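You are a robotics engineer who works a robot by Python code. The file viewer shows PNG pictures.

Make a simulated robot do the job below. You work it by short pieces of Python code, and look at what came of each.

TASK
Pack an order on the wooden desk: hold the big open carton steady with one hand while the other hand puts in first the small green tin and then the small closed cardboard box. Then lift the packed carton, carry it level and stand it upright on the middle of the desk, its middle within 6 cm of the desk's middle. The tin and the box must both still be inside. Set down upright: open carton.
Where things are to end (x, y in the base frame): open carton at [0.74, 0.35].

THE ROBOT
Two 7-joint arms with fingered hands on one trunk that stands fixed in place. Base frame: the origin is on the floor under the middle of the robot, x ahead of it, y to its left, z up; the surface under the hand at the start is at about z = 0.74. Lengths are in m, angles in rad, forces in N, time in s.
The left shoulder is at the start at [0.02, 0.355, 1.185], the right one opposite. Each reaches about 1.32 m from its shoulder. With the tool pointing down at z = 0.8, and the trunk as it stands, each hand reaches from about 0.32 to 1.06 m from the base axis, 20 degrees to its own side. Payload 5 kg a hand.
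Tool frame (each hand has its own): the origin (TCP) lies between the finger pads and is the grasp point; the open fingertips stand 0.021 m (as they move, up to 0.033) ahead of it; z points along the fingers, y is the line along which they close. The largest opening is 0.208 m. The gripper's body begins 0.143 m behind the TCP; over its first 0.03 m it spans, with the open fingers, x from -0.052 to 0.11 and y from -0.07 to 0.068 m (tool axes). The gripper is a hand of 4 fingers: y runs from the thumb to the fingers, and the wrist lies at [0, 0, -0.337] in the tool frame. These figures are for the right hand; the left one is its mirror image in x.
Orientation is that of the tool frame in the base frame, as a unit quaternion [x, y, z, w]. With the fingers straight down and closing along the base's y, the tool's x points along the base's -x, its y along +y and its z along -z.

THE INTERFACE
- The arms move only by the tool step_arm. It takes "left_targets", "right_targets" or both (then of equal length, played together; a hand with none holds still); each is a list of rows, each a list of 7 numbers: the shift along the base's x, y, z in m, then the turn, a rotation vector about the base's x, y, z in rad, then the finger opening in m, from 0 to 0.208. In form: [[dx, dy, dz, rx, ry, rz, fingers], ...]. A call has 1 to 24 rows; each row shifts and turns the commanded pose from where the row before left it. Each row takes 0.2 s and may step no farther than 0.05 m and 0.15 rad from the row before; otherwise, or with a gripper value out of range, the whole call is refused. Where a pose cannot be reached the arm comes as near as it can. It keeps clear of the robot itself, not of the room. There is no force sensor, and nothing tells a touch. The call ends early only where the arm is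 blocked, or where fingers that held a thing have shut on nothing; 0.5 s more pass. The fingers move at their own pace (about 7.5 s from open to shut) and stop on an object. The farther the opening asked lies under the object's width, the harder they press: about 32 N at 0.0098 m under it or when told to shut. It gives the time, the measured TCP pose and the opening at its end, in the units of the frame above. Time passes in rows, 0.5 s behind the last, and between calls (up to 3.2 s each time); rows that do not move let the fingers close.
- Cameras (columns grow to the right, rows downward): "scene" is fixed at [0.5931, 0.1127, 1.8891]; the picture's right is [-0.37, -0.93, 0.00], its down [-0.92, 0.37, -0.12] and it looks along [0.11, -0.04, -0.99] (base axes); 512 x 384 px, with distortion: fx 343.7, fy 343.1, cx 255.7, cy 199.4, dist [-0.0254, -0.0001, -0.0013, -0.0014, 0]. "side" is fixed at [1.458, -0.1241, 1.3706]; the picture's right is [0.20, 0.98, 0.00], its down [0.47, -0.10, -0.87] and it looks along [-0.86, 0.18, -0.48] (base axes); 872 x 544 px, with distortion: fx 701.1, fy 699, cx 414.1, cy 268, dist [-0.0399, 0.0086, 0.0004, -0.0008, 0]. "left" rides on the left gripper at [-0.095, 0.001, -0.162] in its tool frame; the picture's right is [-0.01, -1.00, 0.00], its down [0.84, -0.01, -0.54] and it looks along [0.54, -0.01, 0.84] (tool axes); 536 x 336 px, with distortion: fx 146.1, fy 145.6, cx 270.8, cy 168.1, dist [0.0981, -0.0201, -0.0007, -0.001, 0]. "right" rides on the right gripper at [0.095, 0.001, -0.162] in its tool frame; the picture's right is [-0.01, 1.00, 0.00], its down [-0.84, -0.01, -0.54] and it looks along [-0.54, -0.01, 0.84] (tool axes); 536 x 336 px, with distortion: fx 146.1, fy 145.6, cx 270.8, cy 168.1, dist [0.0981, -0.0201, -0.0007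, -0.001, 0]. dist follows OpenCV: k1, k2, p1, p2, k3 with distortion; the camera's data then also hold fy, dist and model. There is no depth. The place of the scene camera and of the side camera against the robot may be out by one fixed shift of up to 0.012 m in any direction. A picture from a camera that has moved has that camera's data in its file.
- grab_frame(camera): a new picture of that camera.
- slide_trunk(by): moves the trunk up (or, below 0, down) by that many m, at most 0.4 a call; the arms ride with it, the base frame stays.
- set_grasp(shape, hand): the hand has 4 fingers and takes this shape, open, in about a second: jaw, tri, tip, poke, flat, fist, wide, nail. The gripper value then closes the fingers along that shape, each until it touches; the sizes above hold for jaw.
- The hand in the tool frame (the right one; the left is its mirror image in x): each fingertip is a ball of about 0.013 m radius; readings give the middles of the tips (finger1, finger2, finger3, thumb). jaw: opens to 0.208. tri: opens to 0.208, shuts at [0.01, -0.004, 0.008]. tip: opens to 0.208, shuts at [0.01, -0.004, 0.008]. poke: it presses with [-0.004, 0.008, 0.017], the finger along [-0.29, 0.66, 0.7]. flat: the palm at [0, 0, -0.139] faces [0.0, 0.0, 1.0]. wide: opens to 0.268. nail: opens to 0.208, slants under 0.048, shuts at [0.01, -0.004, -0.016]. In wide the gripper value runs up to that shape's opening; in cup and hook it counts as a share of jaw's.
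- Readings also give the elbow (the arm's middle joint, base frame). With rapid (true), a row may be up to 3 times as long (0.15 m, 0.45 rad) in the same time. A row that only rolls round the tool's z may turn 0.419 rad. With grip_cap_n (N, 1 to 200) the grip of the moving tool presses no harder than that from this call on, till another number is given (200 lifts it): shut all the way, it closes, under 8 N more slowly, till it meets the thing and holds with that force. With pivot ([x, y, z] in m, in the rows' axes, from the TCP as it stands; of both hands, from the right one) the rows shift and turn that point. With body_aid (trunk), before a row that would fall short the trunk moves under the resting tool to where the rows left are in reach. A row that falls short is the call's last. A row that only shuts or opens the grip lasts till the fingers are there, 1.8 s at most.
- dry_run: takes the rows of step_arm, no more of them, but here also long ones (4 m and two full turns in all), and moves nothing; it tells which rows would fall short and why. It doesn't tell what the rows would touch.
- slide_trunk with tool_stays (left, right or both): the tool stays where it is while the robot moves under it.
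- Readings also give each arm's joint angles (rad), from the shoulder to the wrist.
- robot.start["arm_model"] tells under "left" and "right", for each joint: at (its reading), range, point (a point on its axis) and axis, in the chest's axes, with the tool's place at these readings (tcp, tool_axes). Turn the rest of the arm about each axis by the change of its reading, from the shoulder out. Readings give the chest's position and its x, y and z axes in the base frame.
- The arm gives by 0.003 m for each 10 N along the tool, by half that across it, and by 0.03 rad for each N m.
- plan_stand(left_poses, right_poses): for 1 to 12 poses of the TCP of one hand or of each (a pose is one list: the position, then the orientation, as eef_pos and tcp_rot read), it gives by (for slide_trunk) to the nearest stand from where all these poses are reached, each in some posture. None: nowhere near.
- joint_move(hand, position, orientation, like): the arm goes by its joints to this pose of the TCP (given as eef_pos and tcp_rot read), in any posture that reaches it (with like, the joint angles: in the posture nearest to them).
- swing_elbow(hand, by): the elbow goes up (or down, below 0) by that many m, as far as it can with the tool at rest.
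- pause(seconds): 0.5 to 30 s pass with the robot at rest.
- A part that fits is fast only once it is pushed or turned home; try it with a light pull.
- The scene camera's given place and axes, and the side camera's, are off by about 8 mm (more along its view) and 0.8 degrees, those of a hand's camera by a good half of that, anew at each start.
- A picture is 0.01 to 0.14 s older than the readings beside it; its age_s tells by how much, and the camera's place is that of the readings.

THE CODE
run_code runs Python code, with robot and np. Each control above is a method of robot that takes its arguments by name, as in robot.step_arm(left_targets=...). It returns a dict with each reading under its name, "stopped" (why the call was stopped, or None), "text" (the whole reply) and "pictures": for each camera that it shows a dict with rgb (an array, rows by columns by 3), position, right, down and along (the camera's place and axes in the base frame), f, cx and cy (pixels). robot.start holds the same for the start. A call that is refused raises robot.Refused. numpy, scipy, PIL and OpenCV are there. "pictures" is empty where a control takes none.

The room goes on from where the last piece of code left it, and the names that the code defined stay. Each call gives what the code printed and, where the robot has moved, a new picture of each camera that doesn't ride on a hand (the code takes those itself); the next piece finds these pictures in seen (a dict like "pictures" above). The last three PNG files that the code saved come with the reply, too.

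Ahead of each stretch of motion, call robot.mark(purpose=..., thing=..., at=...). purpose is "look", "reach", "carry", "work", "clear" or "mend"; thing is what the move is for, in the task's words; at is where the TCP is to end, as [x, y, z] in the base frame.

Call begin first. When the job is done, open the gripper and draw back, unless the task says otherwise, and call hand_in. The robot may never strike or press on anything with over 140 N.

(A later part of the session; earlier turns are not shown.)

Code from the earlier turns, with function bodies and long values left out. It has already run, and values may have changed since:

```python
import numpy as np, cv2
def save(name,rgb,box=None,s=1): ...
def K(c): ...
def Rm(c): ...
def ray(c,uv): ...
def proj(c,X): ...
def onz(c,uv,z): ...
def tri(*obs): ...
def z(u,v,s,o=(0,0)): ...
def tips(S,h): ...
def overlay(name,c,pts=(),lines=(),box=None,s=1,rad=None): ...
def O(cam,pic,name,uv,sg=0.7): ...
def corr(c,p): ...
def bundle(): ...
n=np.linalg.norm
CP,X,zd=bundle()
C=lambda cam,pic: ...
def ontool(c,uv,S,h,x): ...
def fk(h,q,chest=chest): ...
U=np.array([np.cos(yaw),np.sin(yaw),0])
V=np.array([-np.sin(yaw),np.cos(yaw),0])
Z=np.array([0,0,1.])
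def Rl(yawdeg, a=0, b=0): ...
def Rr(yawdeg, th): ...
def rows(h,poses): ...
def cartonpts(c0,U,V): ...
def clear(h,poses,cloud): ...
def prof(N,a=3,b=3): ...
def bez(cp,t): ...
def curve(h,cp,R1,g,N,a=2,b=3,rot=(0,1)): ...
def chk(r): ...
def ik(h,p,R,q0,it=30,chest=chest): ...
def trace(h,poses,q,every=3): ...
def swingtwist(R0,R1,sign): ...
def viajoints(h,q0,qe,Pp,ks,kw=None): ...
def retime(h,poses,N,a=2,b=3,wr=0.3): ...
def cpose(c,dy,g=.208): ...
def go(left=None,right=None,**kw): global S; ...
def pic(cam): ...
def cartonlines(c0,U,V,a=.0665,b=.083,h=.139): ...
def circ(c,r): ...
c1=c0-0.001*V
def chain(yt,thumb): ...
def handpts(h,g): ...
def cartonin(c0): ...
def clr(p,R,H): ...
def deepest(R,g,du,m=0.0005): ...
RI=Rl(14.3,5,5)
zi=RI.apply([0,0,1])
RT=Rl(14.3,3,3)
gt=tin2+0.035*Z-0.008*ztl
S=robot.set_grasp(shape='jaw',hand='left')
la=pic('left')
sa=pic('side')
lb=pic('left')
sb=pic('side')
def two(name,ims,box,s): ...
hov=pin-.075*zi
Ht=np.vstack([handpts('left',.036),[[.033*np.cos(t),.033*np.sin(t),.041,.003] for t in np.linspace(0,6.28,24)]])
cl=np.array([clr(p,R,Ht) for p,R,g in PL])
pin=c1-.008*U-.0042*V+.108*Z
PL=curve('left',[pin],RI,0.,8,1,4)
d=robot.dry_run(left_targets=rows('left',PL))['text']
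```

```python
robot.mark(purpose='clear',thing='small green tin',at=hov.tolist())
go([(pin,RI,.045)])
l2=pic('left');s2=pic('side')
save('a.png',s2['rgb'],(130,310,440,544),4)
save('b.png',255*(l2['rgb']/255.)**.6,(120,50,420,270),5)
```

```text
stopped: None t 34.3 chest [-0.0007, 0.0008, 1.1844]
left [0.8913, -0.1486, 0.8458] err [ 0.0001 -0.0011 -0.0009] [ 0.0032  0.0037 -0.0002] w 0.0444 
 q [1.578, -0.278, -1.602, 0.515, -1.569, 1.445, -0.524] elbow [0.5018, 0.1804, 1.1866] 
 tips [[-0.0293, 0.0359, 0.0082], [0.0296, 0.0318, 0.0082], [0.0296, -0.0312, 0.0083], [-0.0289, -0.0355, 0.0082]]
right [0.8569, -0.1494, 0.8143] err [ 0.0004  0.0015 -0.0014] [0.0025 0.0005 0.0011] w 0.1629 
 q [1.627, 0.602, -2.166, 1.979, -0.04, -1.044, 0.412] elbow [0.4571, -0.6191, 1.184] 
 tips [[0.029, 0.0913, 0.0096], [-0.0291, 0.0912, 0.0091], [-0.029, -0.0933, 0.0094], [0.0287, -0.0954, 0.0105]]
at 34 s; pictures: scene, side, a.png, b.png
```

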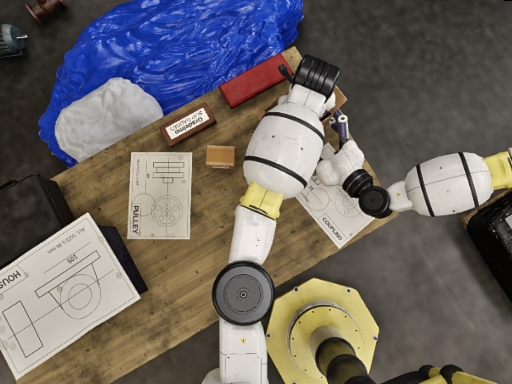

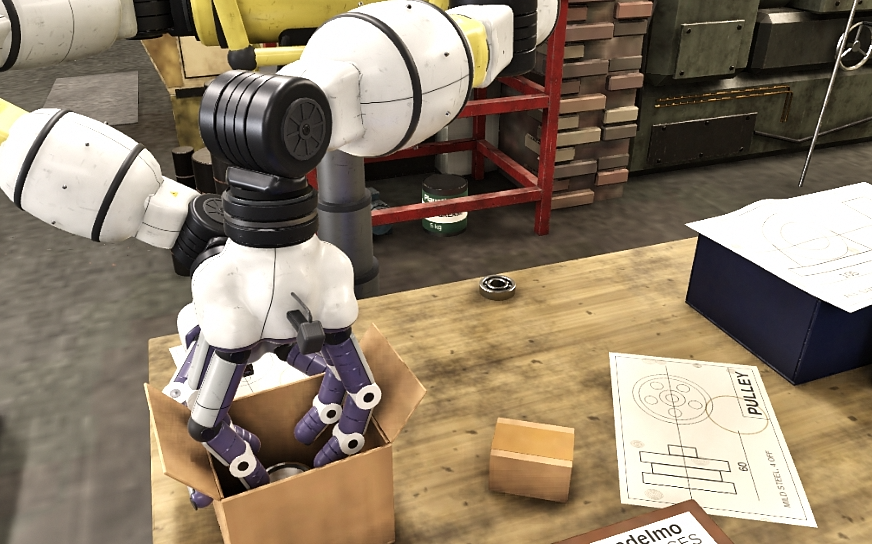

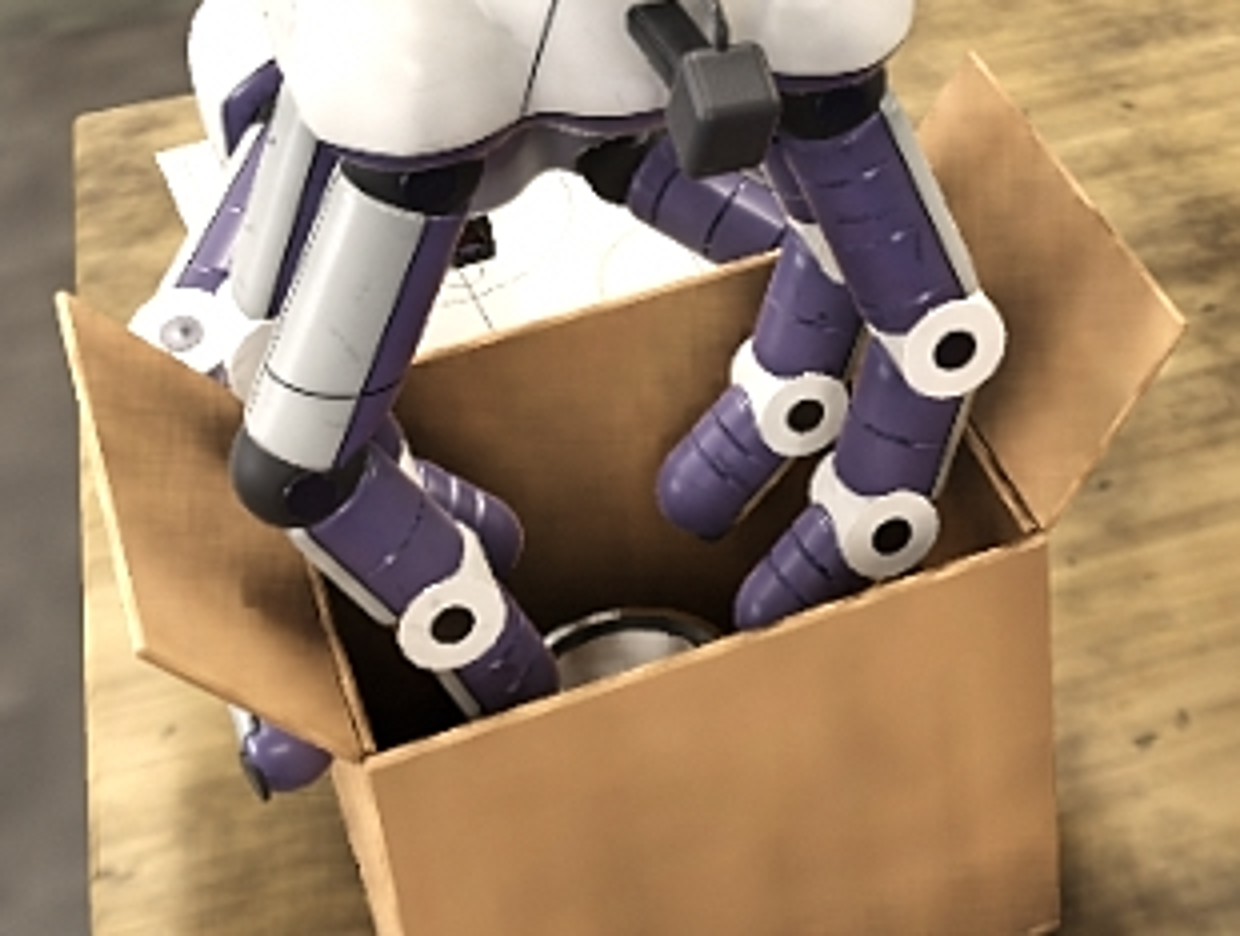

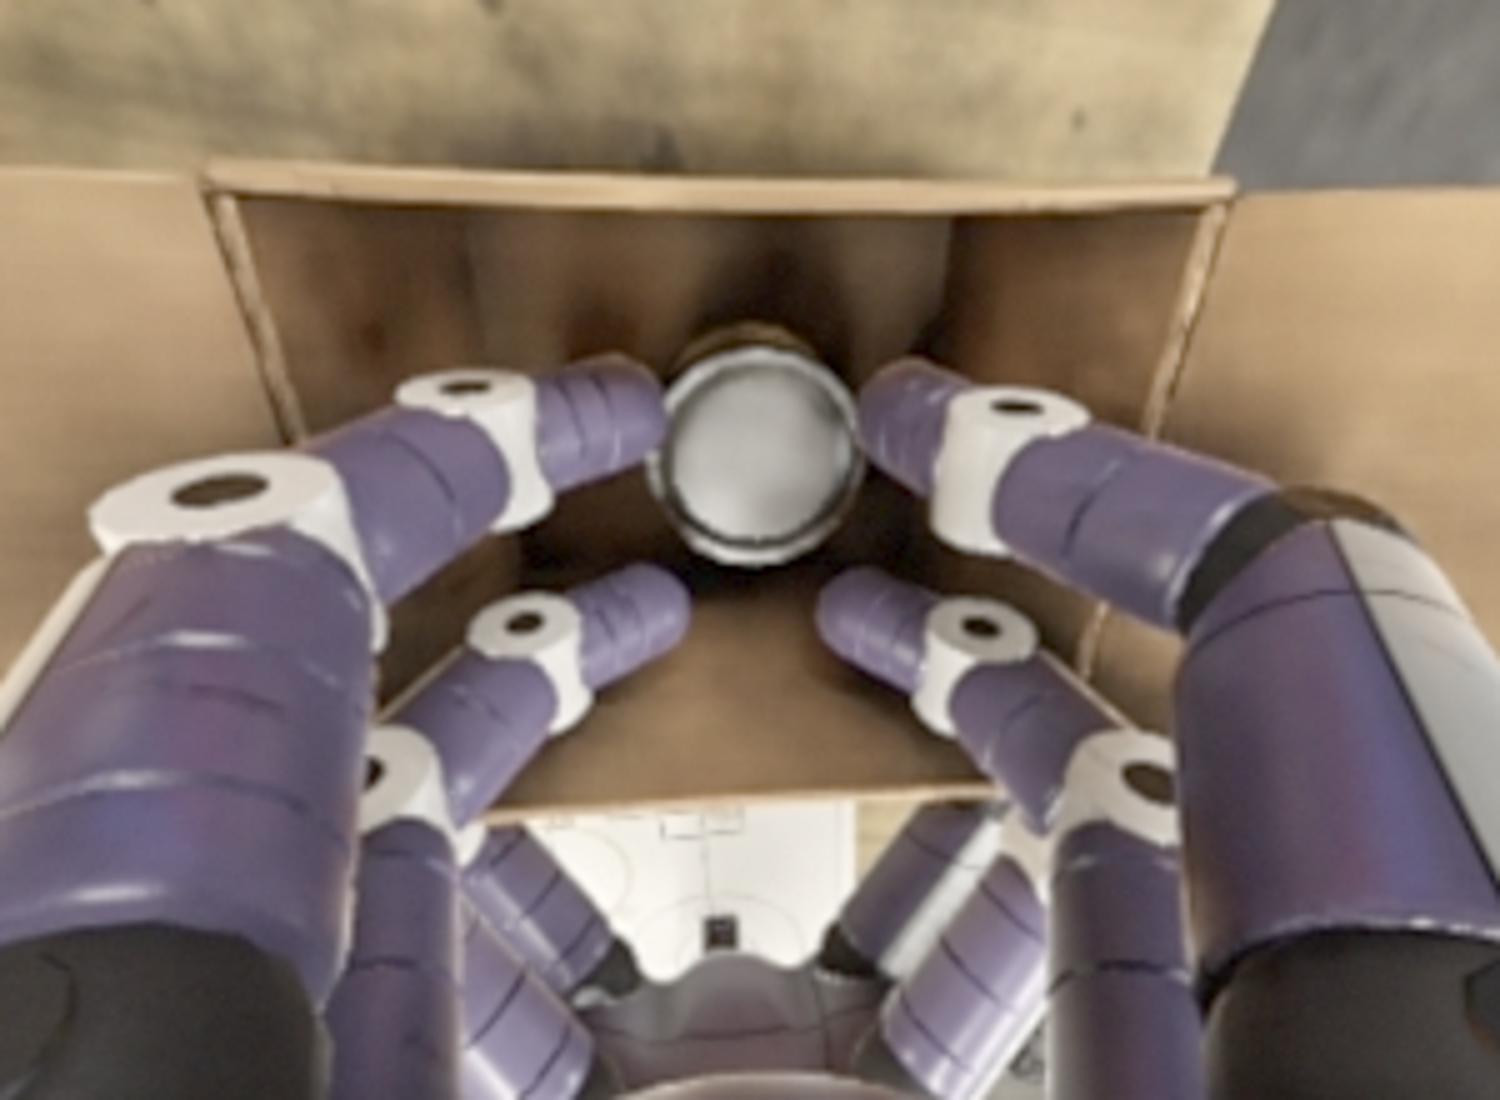

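```python
t3=onz(C('left',l2),z(757,456,5,(120,50)),zd+.057);print('tin',t3,(t3-c1)@U,(t3-c1)@V)
print('side far edge',(onz(C('side',s2),z(630,606,4,(130,310)),zd+.057)-c1)@U)
bx=(X['box FL']+X['box FR']+X['box NL']+X['box NR'])/4;print(bx);bx[2]=zd
RB=Rl(65,4,3);zb=RB.apply([0,0,1]);gb=bx+.036*Z-.008*zb
PL=curve('left',[pin-.16*zi,pin+.2*Z+.06*V-.02*U,gb+.26*Z-.04*V,gb+.2*Z,gb+.045*Z],RB,.095,22,3,4,rot=(.2,.8))
PL=[(p,R,.045 if i<4 else g) for i,(p,R,g) in enumerate(PL)]
cl=np.array([clr(p,R,handpts('left',min(.095,.045+max(0,i-3)*.006))) for i,(p,R,g) in enumerate(PL)]);print(chk(rows('left',PL)),cl,clr(gb,RB,handpts('left',.095)))
d=robot.dry_run(left_targets=rows('left',PL))['text'];print(d)
yb=np.radians(65);Ub=np.array([np.cos(yb),np.sin(yb),0]);Vb=np.cross(Z,Ub)
if d.startswith('every') and cl[5:].min()>.015:
    robot.mark(purpose='reach',thing='small closed cardboard box',at=gb.tolist())
    go(PL)
    l2=pic('left');s2=pic('side');s3=pic('scene')
    BL=cartonlines(bx,Ub,Vb,.045,.033,.054)[:6]
    overlay('a.png',C('side',s2),tips(S,'left'),BL,box=(430,320,650,520),s=5,rad=.012)
    overlay('b.png',C('left',l2),tips(S,'left'),BL,box=(120,50,420,270),s=4,rad=.012)
    overlay('c.png',C('scene',s3),[],cartonlines(c1,U,V,.064,.08)[1:2]+[circ(t3,.034)],box=(240,55,360,165),s=8)
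```

```text
tin [ 0.901  -0.1491  0.7957] 0.0010801888088534843 -0.008265089827350728
side far edge -0.039112447930928065
[0.8834 0.1297 0.793 ]
(np.float64(0.027857152968901473), np.float64(0.07968180601085985)) [0.0014 0.0056 0.0112 0.0199 0.0351 0.0422 0.0439 0.0487 0.0575 0.0693 0.073  0.0636 0.0517 0.0445 0.045  0.0508 0.0545 0.056  0.0554 0.0558 0.0569 0.0576] 0.06723838714777741
every row is in reach
left fingertips at the last pose, as now bent (base frame): [[0.864, 0.17, 0.818], [0.843, 0.117, 0.815], [0.9, 0.09, 0.818], [0.928, 0.14, 0.823]]
stopped: None t 39.2 chest [-0.0006, 0.0008, 1.1844]
left [0.8819, 0.1301, 0.8266] err [-0.0009  0.0007 -0.0011] [ 0.0018  0.0023 -0.0018] w 0.0942 
 q [1.59, 0.255, -1.651, 1.119, -1.606, 1.492, 0.431] elbow [0.5207, 0.4508, 1.1923] 
 tips [[-0.0296, 0.0591, 0.0078], [0.0296, 0.0601, 0.0082], [0.029, -0.0604, 0.0073], [-0.0295, -0.0597, 0.0079]]
right [0.8569, -0.1496, 0.8143] err [ 0.0004  0.0013 -0.0014] [0.0023 0.0022 0.0013] w 0.1628 
 q [1.627, 0.604, -2.164, 1.979, -0.04, -1.04, 0.41] elbow [0.4586, -0.6179, 1.1842] 
 tips [[0.029, 0.0913, 0.0096], [-0.0291, 0.0912, 0.0091], [-0.029, -0.0933, 0.0094], [0.0287, -0.0954, 0.0105]]
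at 39 s; pictures: scene, side, a.png, b.png, c.png
```

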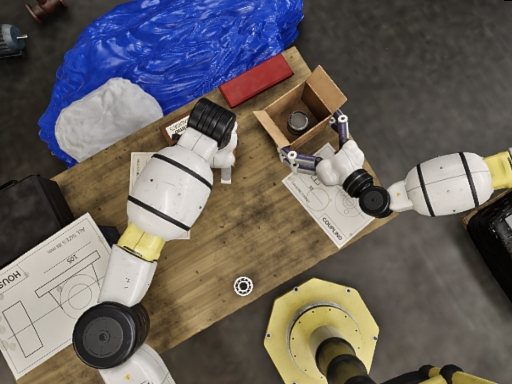

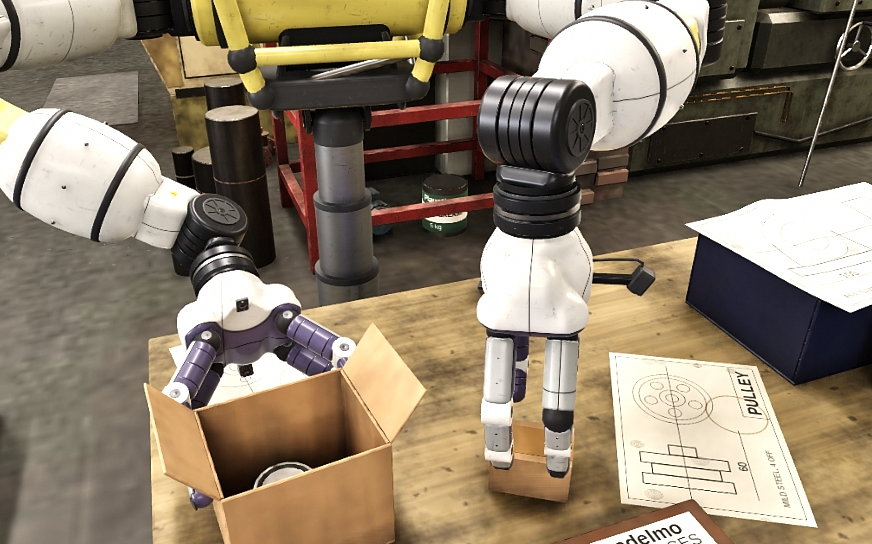

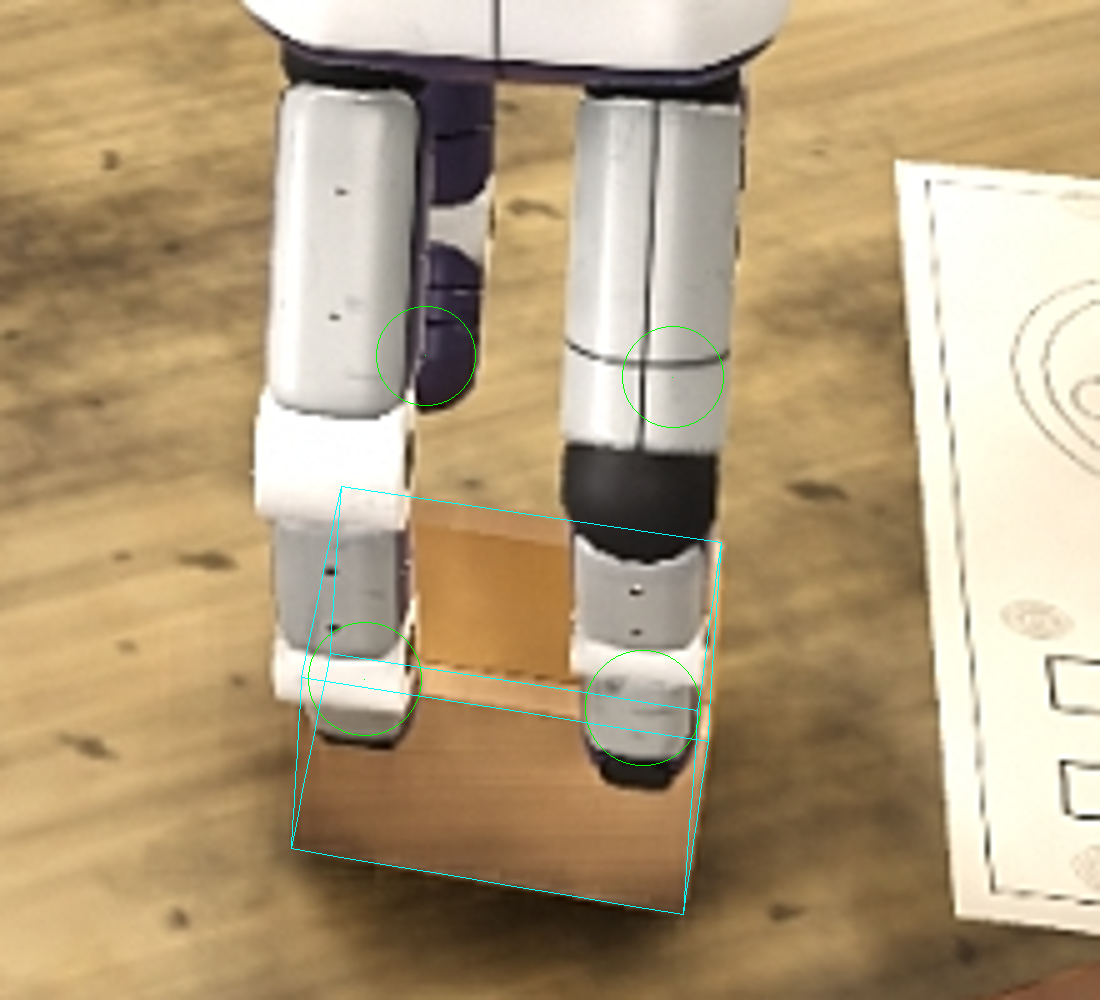

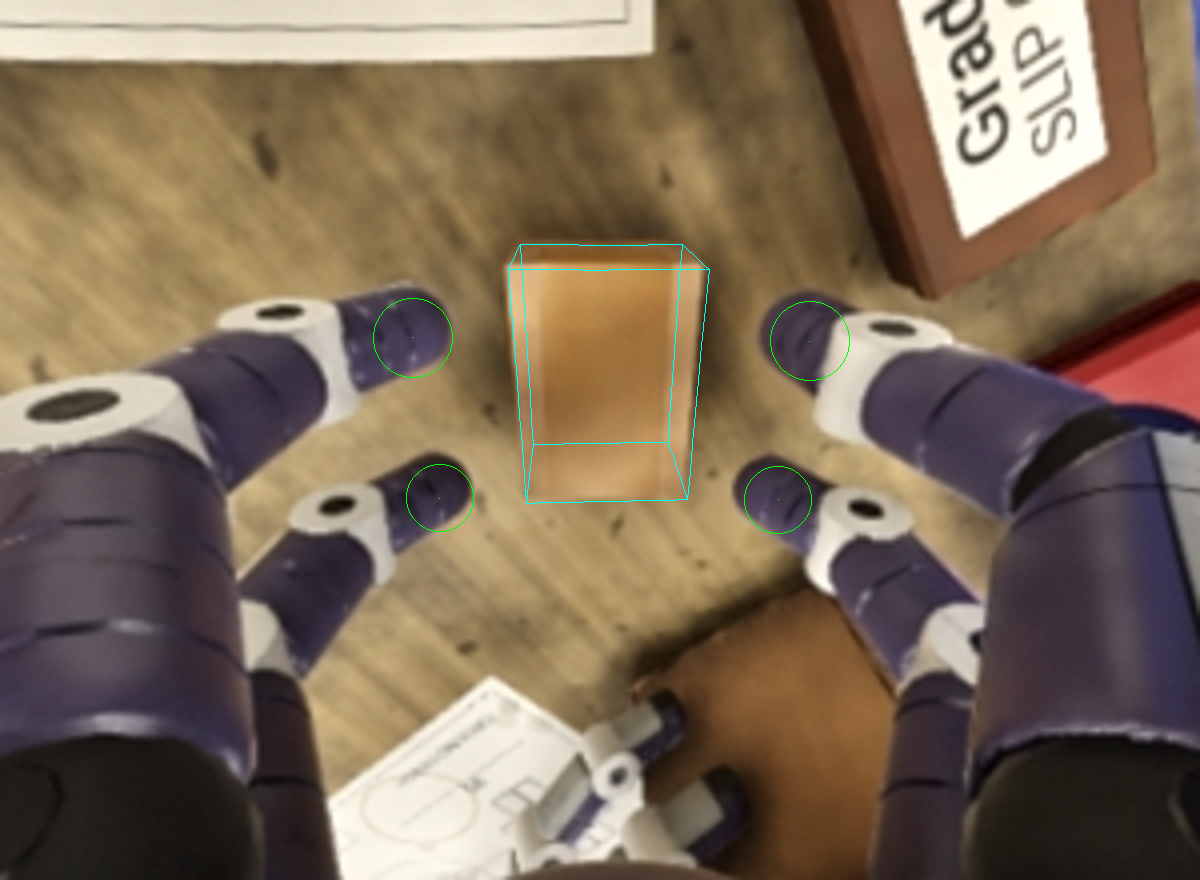

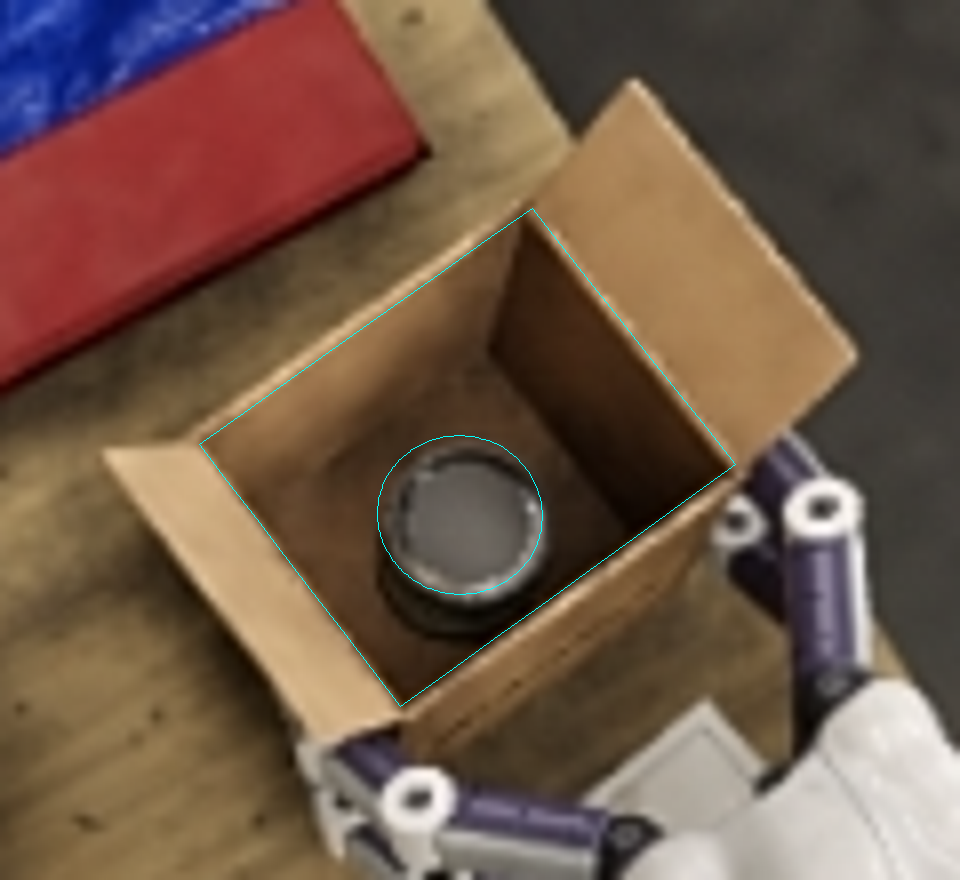

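```python
gb=bx+.035*Z-.008*zb
go(curve('left',[gb],RB,.08,5,1,2)+[(gb,RB,.03)],grip_cap_n=26)
la=pic('left');sa=pic('side');gbz=S['left_eef_pos'][2]-zd
robot.mark(purpose='carry',thing='small closed cardboard box',at=(c1-.005*U-.004*V+.135*Z).tolist())
go(curve('left',[gb+.02*Z],RB,.03,4,2,1))
lb=pic('left');sb=pic('side')
two('a.png',[sa,sb],(470,390,600,520),6)
two('b.png',[la,lb],(215,100,330,215),6)
for a,b,du in[(5,5,-.005),(6,5,-.005),(7,4,-.005),(8,3,-.005),(5,6,-.005)]:
    R=Rl(14.3,a,b);h,dv=deepest(R,.070,du);p=c1+du*U+dv*V+h*Z;zt=R.apply([0,0,1])
    ps=[(gb+.2*Z,RB,.02),(p+.14*Z+.08*V-.01*U,R,.02),(p-.1*zt,R,.02),(p-.05*zt,R,.02),(p,R,.02)]
    print(a,b,du,round(h,4),round(dv,3),round(n(p-.337*zt-[.0206,.355,1.185]),4),robot.dry_run(left_targets=rows('left',ps))['text'].split('\n')[0][:110])
```

```text
stopped: None t 41.6 chest [-0.0005, 0.0008, 1.1849]
left [0.8835, 0.1283, 0.779] err [ 0.0007 -0.0011 -0.0027] [ 0.0018  0.0023 -0.0035] w 0.0582 
 q [1.553, 0.244, -1.688, 1.101, -1.618, 1.436, 0.428] elbow [0.5211, 0.4421, 1.1701] 
 tips [[-0.0291, 0.0425, 0.0081], [0.0287, 0.042, 0.0082], [0.0283, -0.0416, 0.0084], [-0.0292, -0.0408, 0.0083]]
right [0.857, -0.1495, 0.8143] err [ 0.0005  0.0014 -0.0014] [0.0023 0.0022 0.0013] w 0.1628 
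 q [1.627, 0.602, -2.164, 1.979, -0.04, -1.04, 0.41] elbow [0.4586, -0.6179, 1.1842] 
 tips [[0.029, 0.0913, 0.0096], [-0.0291, 0.0912, 0.0091], [-0.029, -0.0933, 0.0094], [0.0287, -0.0954, 0.0105]]
stopped: None t 42.9 chest [-0.0002, 0.0009, 1.1848]
left [0.8828, 0.1305, 0.8016] err [-0.      0.0011 -0.0001] [-0.0016  0.0002 -0.002 ] w 0.0582 
 q [1.574, 0.251, -1.677, 1.114, -1.607, 1.457, 0.431] elbow [0.5238, 0.4454, 1.179] 
 tips [[-0.0291, 0.0425, 0.0081], [0.0287, 0.042, 0.0082], [0.0283, -0.0416, 0.0084], [-0.0292, -0.0408, 0.0083]]
right [0.8571, -0.1495, 0.8143] err [ 0.0006  0.0014 -0.0014] [0.0023 0.0022 0.0013] w 0.1628 
 q [1.627, 0.604, -2.164, 1.979, -0.04, -1.042, 0.41] elbow [0.4586, -0.6179, 1.1842] 
 tips [[0.029, 0.0913, 0.0096], [-0.0291, 0.0912, 0.0091], [-0.029, -0.0933, 0.0094], [0.0287, -0.0954, 0.0105]]
5 5 -0.005 0.1317 -0.005 0.9667 left hand would fall short: row 5 (row 5: the arm would meet the robot's body; short by 0.012 m and 0.0 rad; n
6 5 -0.005 0.1322 -0.005 0.9625 every row is in reach
7 4 -0.005 0.134 -0.004 0.9618 every row is in reach
8 3 -0.005 0.1347 -0.004 0.9619 left hand would fall short: row 5 (row 5: the arm would meet the robot's body; short by 0.003 m and 0.0 rad; a
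5 6 -0.005 0.1314 -0.006 0.9633 every row is in reach
at 43 s; pictures: scene, side, a.png, b.png
```

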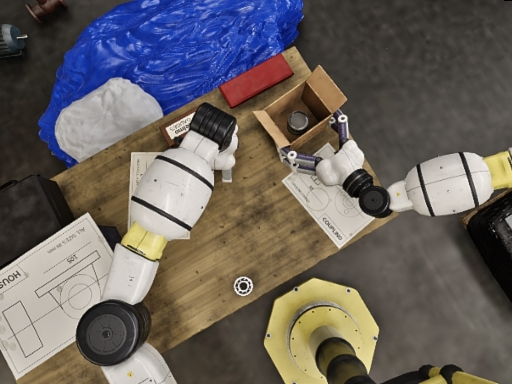

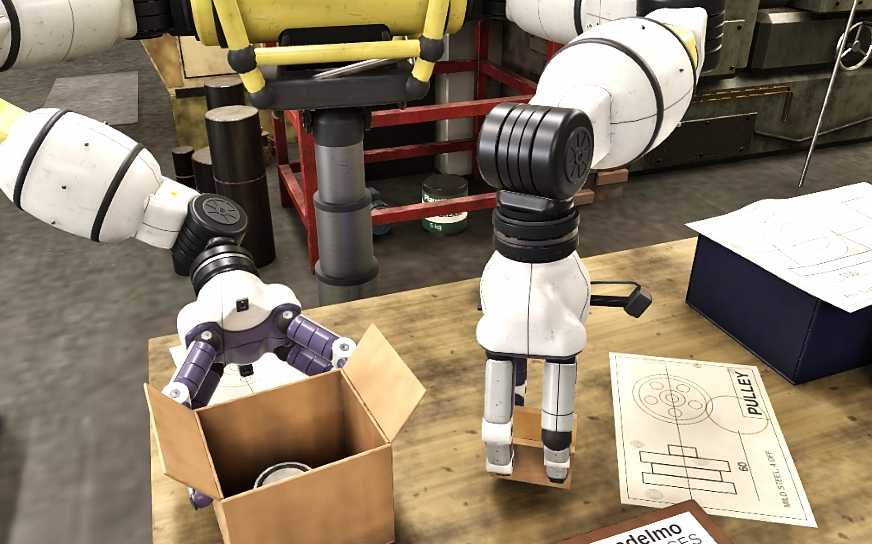

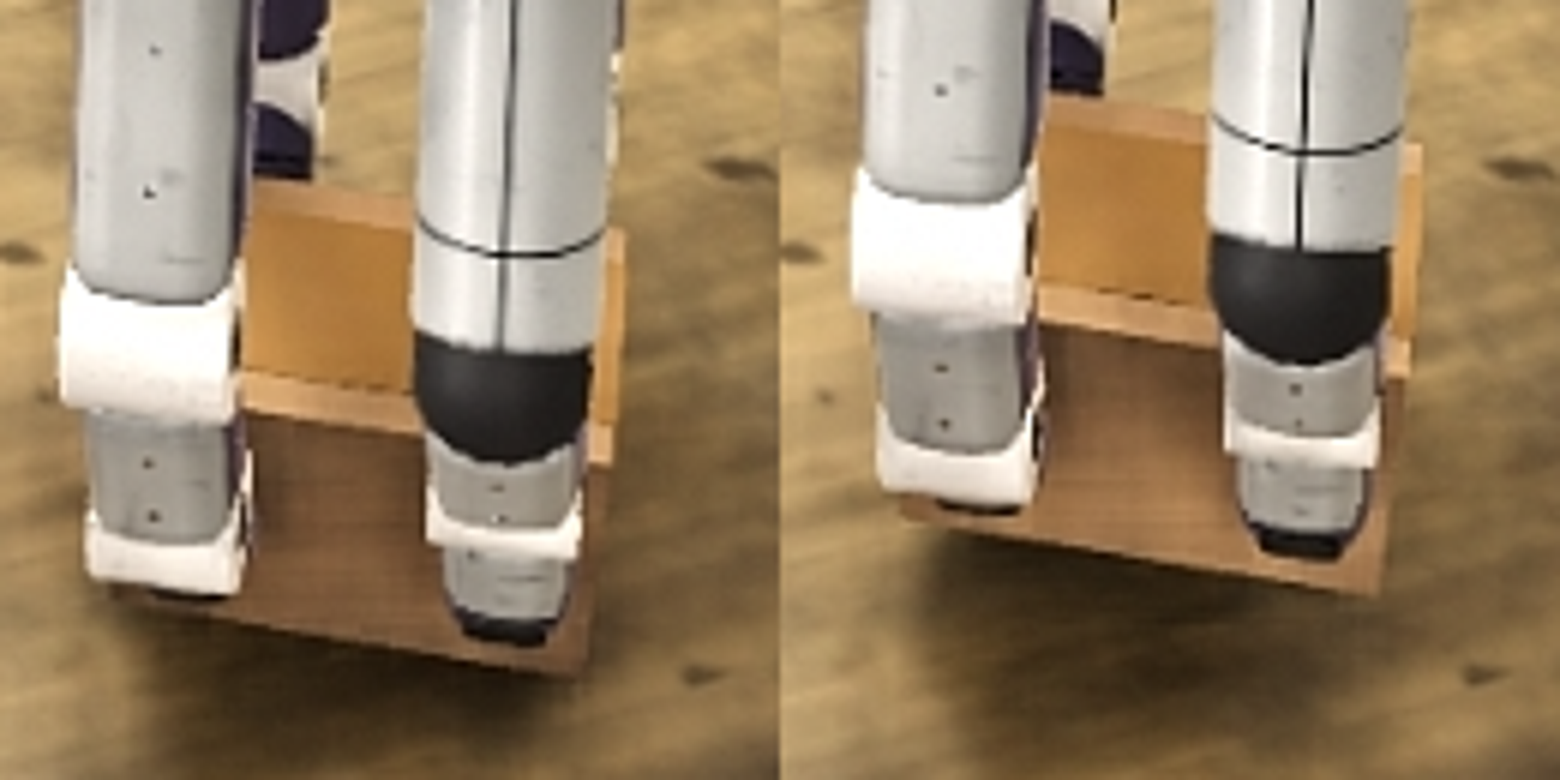

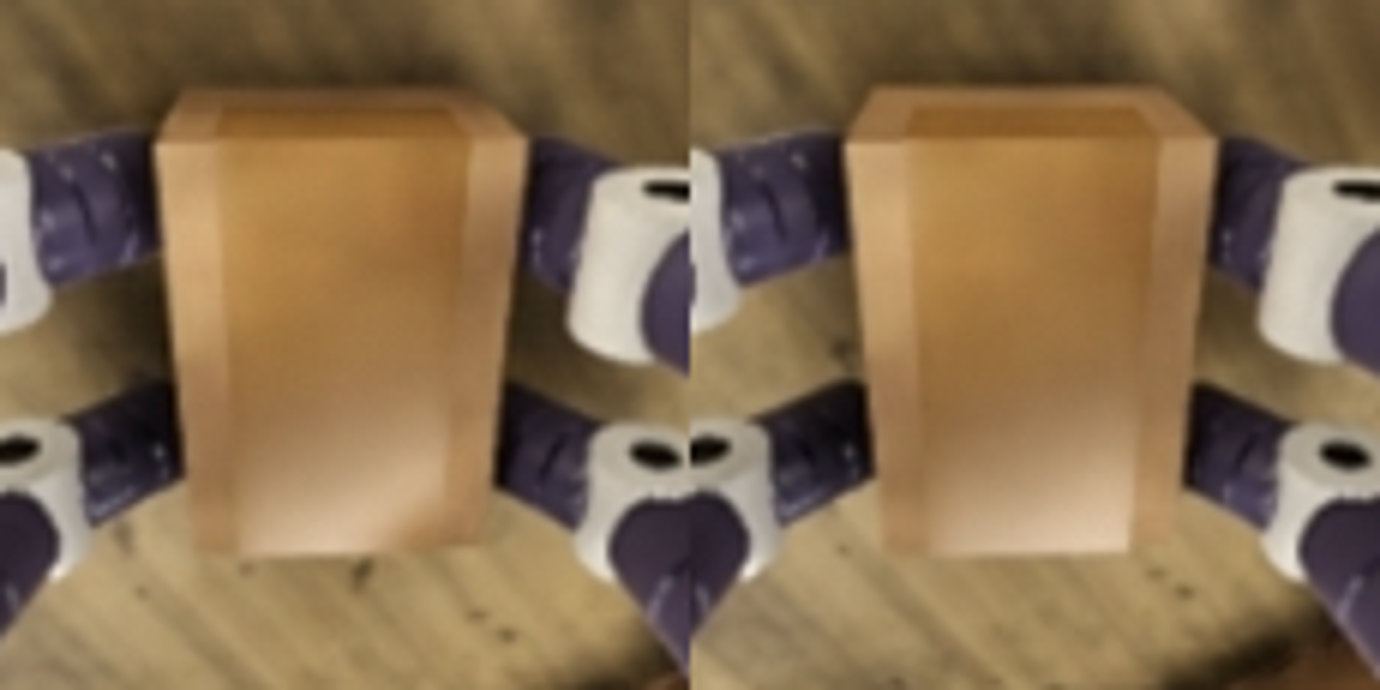

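```python
RJ=Rl(14.3,6,5);zj=RJ.apply([0,0,1]);h,dv=deepest(RJ,.064,-.005,.001);print(h,dv)
pj=c1-.005*U+dv*V+(h+.001)*Z;hj=pj-.055*zj
PL=curve('left',[gb+.2*Z,gb+.27*Z-.04*V,hj+.14*Z+.015*V-.012*U,hj],RJ,.03,20,3,4,rot=(.1,.75))
Hb=np.vstack([handpts('left',.058),[[.045*a,.032*b,.042,.003] for a in np.linspace(-1,1,9) for b in np.linspace(-1,1,7)]])
cl=np.array([clr(p,R,Hb) for p,R,g in PL]);print(chk(rows('left',PL)),cl)
d=robot.dry_run(left_targets=rows('left',PL+[((hj+pj)/2,RJ,.03),(pj,RJ,.03)]))['text'];print(d)
if d.startswith('every') and cl[:-3].min()>.015 and cl.min()>.005:
    robot.mark(purpose='carry',thing='small closed cardboard box',at=pj.tolist())
    go(PL)
    l2=pic('left');s2=pic('side')
    save('a.png',s2['rgb'],(130,280,440,544),4)
    save('b.png',l2['rgb'],(120,50,420,270),4)
```

```text
0.12992187500000002 -0.005000000000000008
(np.float64(0.02903967961696414), np.float64(0.0823992733355143)) [0.0635 0.061  0.0577 0.0531 0.051  0.0485 0.0515 0.0454 0.0361 0.0379 0.0435 0.0438 0.0396 0.0419 0.0515 0.049  0.0296 0.0153 0.0097 0.0099]
every row is in reach
left fingertips at the last pose, as now bent (base frame): [[0.913, -0.1, 0.86], [0.857, -0.115, 0.854], [0.878, -0.196, 0.862], [0.934, -0.181, 0.868]]
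stopped: None t 47.2 chest [-0.0003, 0.0008, 1.1849]
left [0.8892, -0.1449, 0.9233] err [ 0.0016 -0.0006 -0.0008] [-0.0006  0.0005 -0.001 ] w 0.0582 
 q [1.663, -0.241, -1.578, 0.592, -1.548, 1.503, -0.483] elbow [0.5034, 0.1972, 1.2288] 
 tips [[-0.0291, 0.0425, 0.0081], [0.0287, 0.042, 0.0082], [0.0283, -0.0416, 0.0084], [-0.0292, -0.0408, 0.0083]]
right [0.8571, -0.1496, 0.8143] err [ 0.0006  0.0013 -0.0014] [0.0023 0.0022 0.0013] w 0.1628 
 q [1.625, 0.604, -2.162, 1.979, -0.04, -1.04, 0.41] elbow [0.4586, -0.6179, 1.1842] 
 tips [[0.029, 0.0913, 0.0096], [-0.0291, 0.0912, 0.0091], [-0.029, -0.0933, 0.0094], [0.0287, -0.0954, 0.0105]]
at 47 s; pictures: scene, side, a.png, b.png
```

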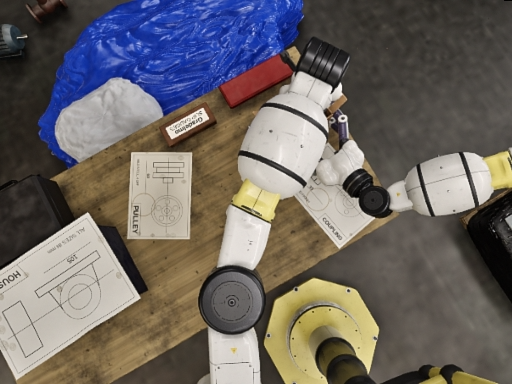

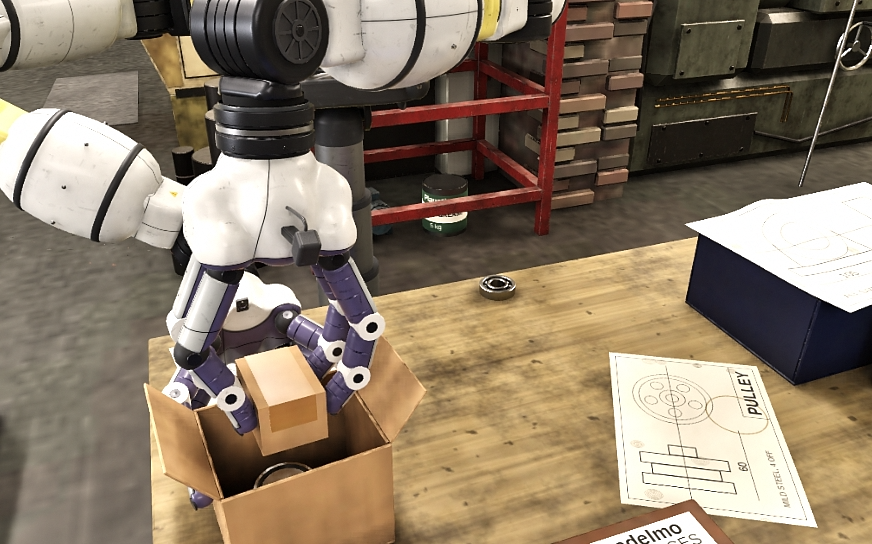

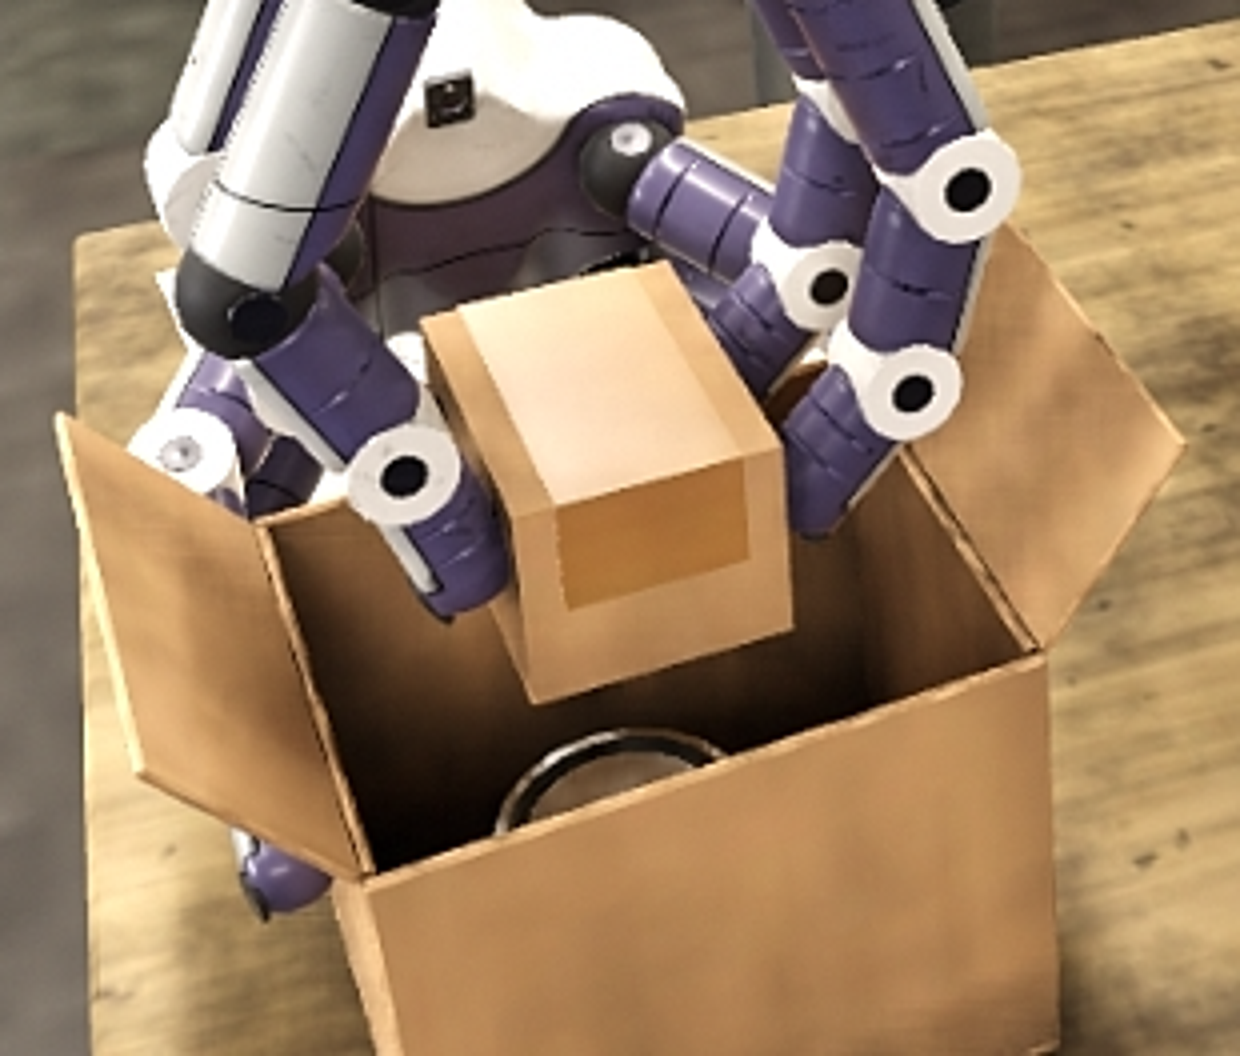

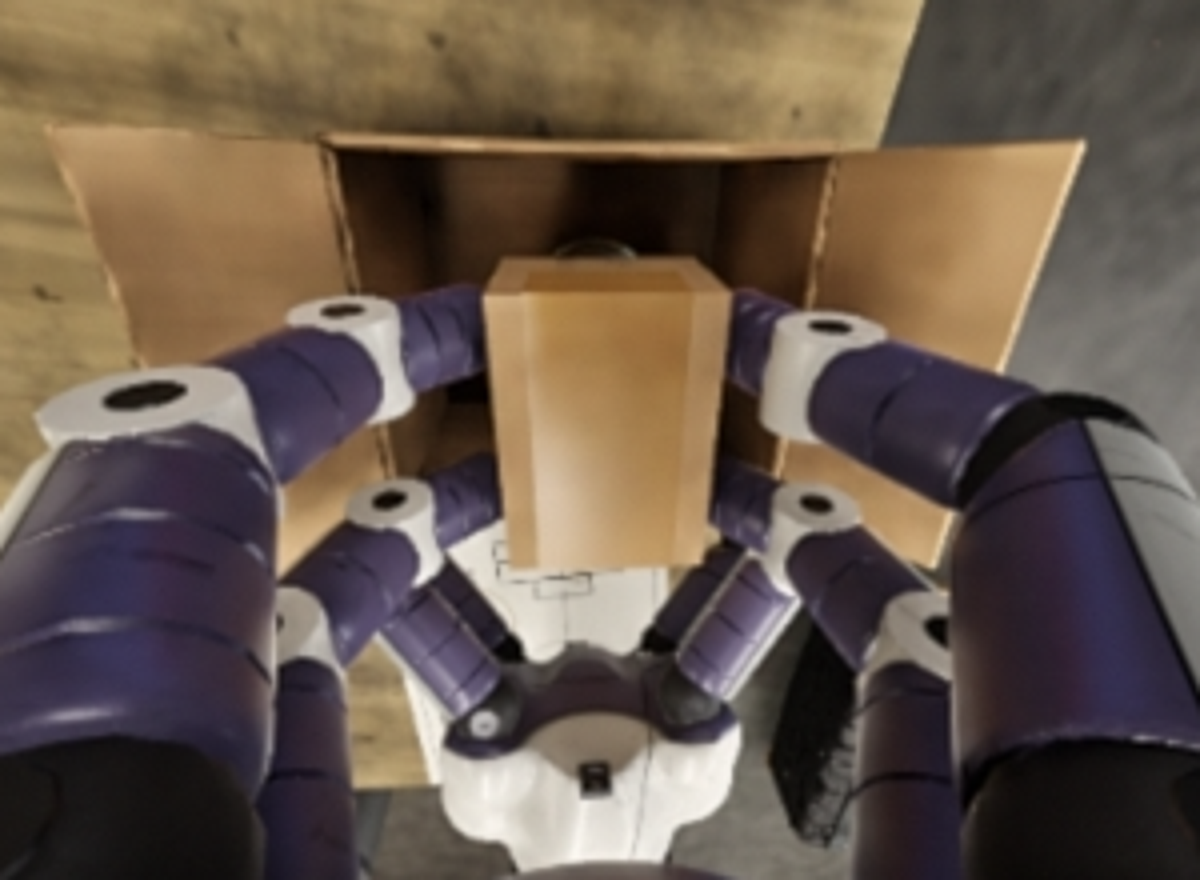

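```python
go(curve('left',[pj],RJ,.03,6,1,3))
if S['stopped'] is None:
    robot.mark(purpose='clear',thing='small closed cardboard box',at=hj.tolist())
    go([(pj,RJ,.066)])
l2=pic('left');s2=pic('side')
save('a.png',s2['rgb'],(130,280,440,544),4)
save('b.png',255*(l2['rgb']/255.)**.6,(120,50,420,270),4)
```

```text
stopped: None t 48.7 chest [-0.0007, 0.001, 1.1849]
left [0.8963, -0.1478, 0.8707] err [ 0.002  -0.0003  0.0011] [-0.009   0.0035 -0.0016] w 0.0582 
 q [1.606, -0.269, -1.597, 0.531, -1.564, 1.449, -0.517] elbow [0.5014, 0.1855, 1.1983] 
 tips [[-0.0291, 0.0425, 0.0081], [0.0297, 0.0422, 0.0074], [0.0287, -0.0408, 0.0076], [-0.0292, -0.0408, 0.0083]]
right [0.8572, -0.1497, 0.8143] err [ 0.0007  0.0012 -0.0014] [0.0023 0.0022 0.0013] w 0.1628 
 q [1.625, 0.604, -2.162, 1.977, -0.04, -1.04, 0.41] elbow [0.4586, -0.6179, 1.1842] 
 tips [[0.029, 0.0913, 0.0096], [-0.0291, 0.0912, 0.0091], [-0.029, -0.0933, 0.0094], [0.0287, -0.0954, 0.0105]]
stopped: None t 49.7 chest [-0.0006, 0.0009, 1.1849]
left [0.8967, -0.1475, 0.8705] err [ 0.0024 -0.      0.0009] [-0.0107  0.0012 -0.0017] w 0.0646 
 q [1.604, -0.265, -1.597, 0.536, -1.566, 1.449, -0.515] elbow [0.5002, 0.1836, 1.1947] 
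 tips [[-0.0296, 0.0459, 0.0088], [0.029, 0.0446, 0.0079], [0.0291, -0.0434, 0.0084], [-0.0294, -0.0445, 0.0087]]
right [0.8572, -0.1498, 0.8143] err [ 0.0007  0.0011 -0.0014] [0.0023 0.0022 0.0013] w 0.1628 
 q [1.625, 0.604, -2.162, 1.977, -0.04, -1.038, 0.41] elbow [0.458, -0.6215, 1.1852] 
 tips [[0.029, 0.0913, 0.0096], [-0.0291, 0.0912, 0.0091], [-0.029, -0.0933, 0.0094], [0.0287, -0.0954, 0.0105]]
at 50 s; pictures: scene, side, a.png, b.png
```

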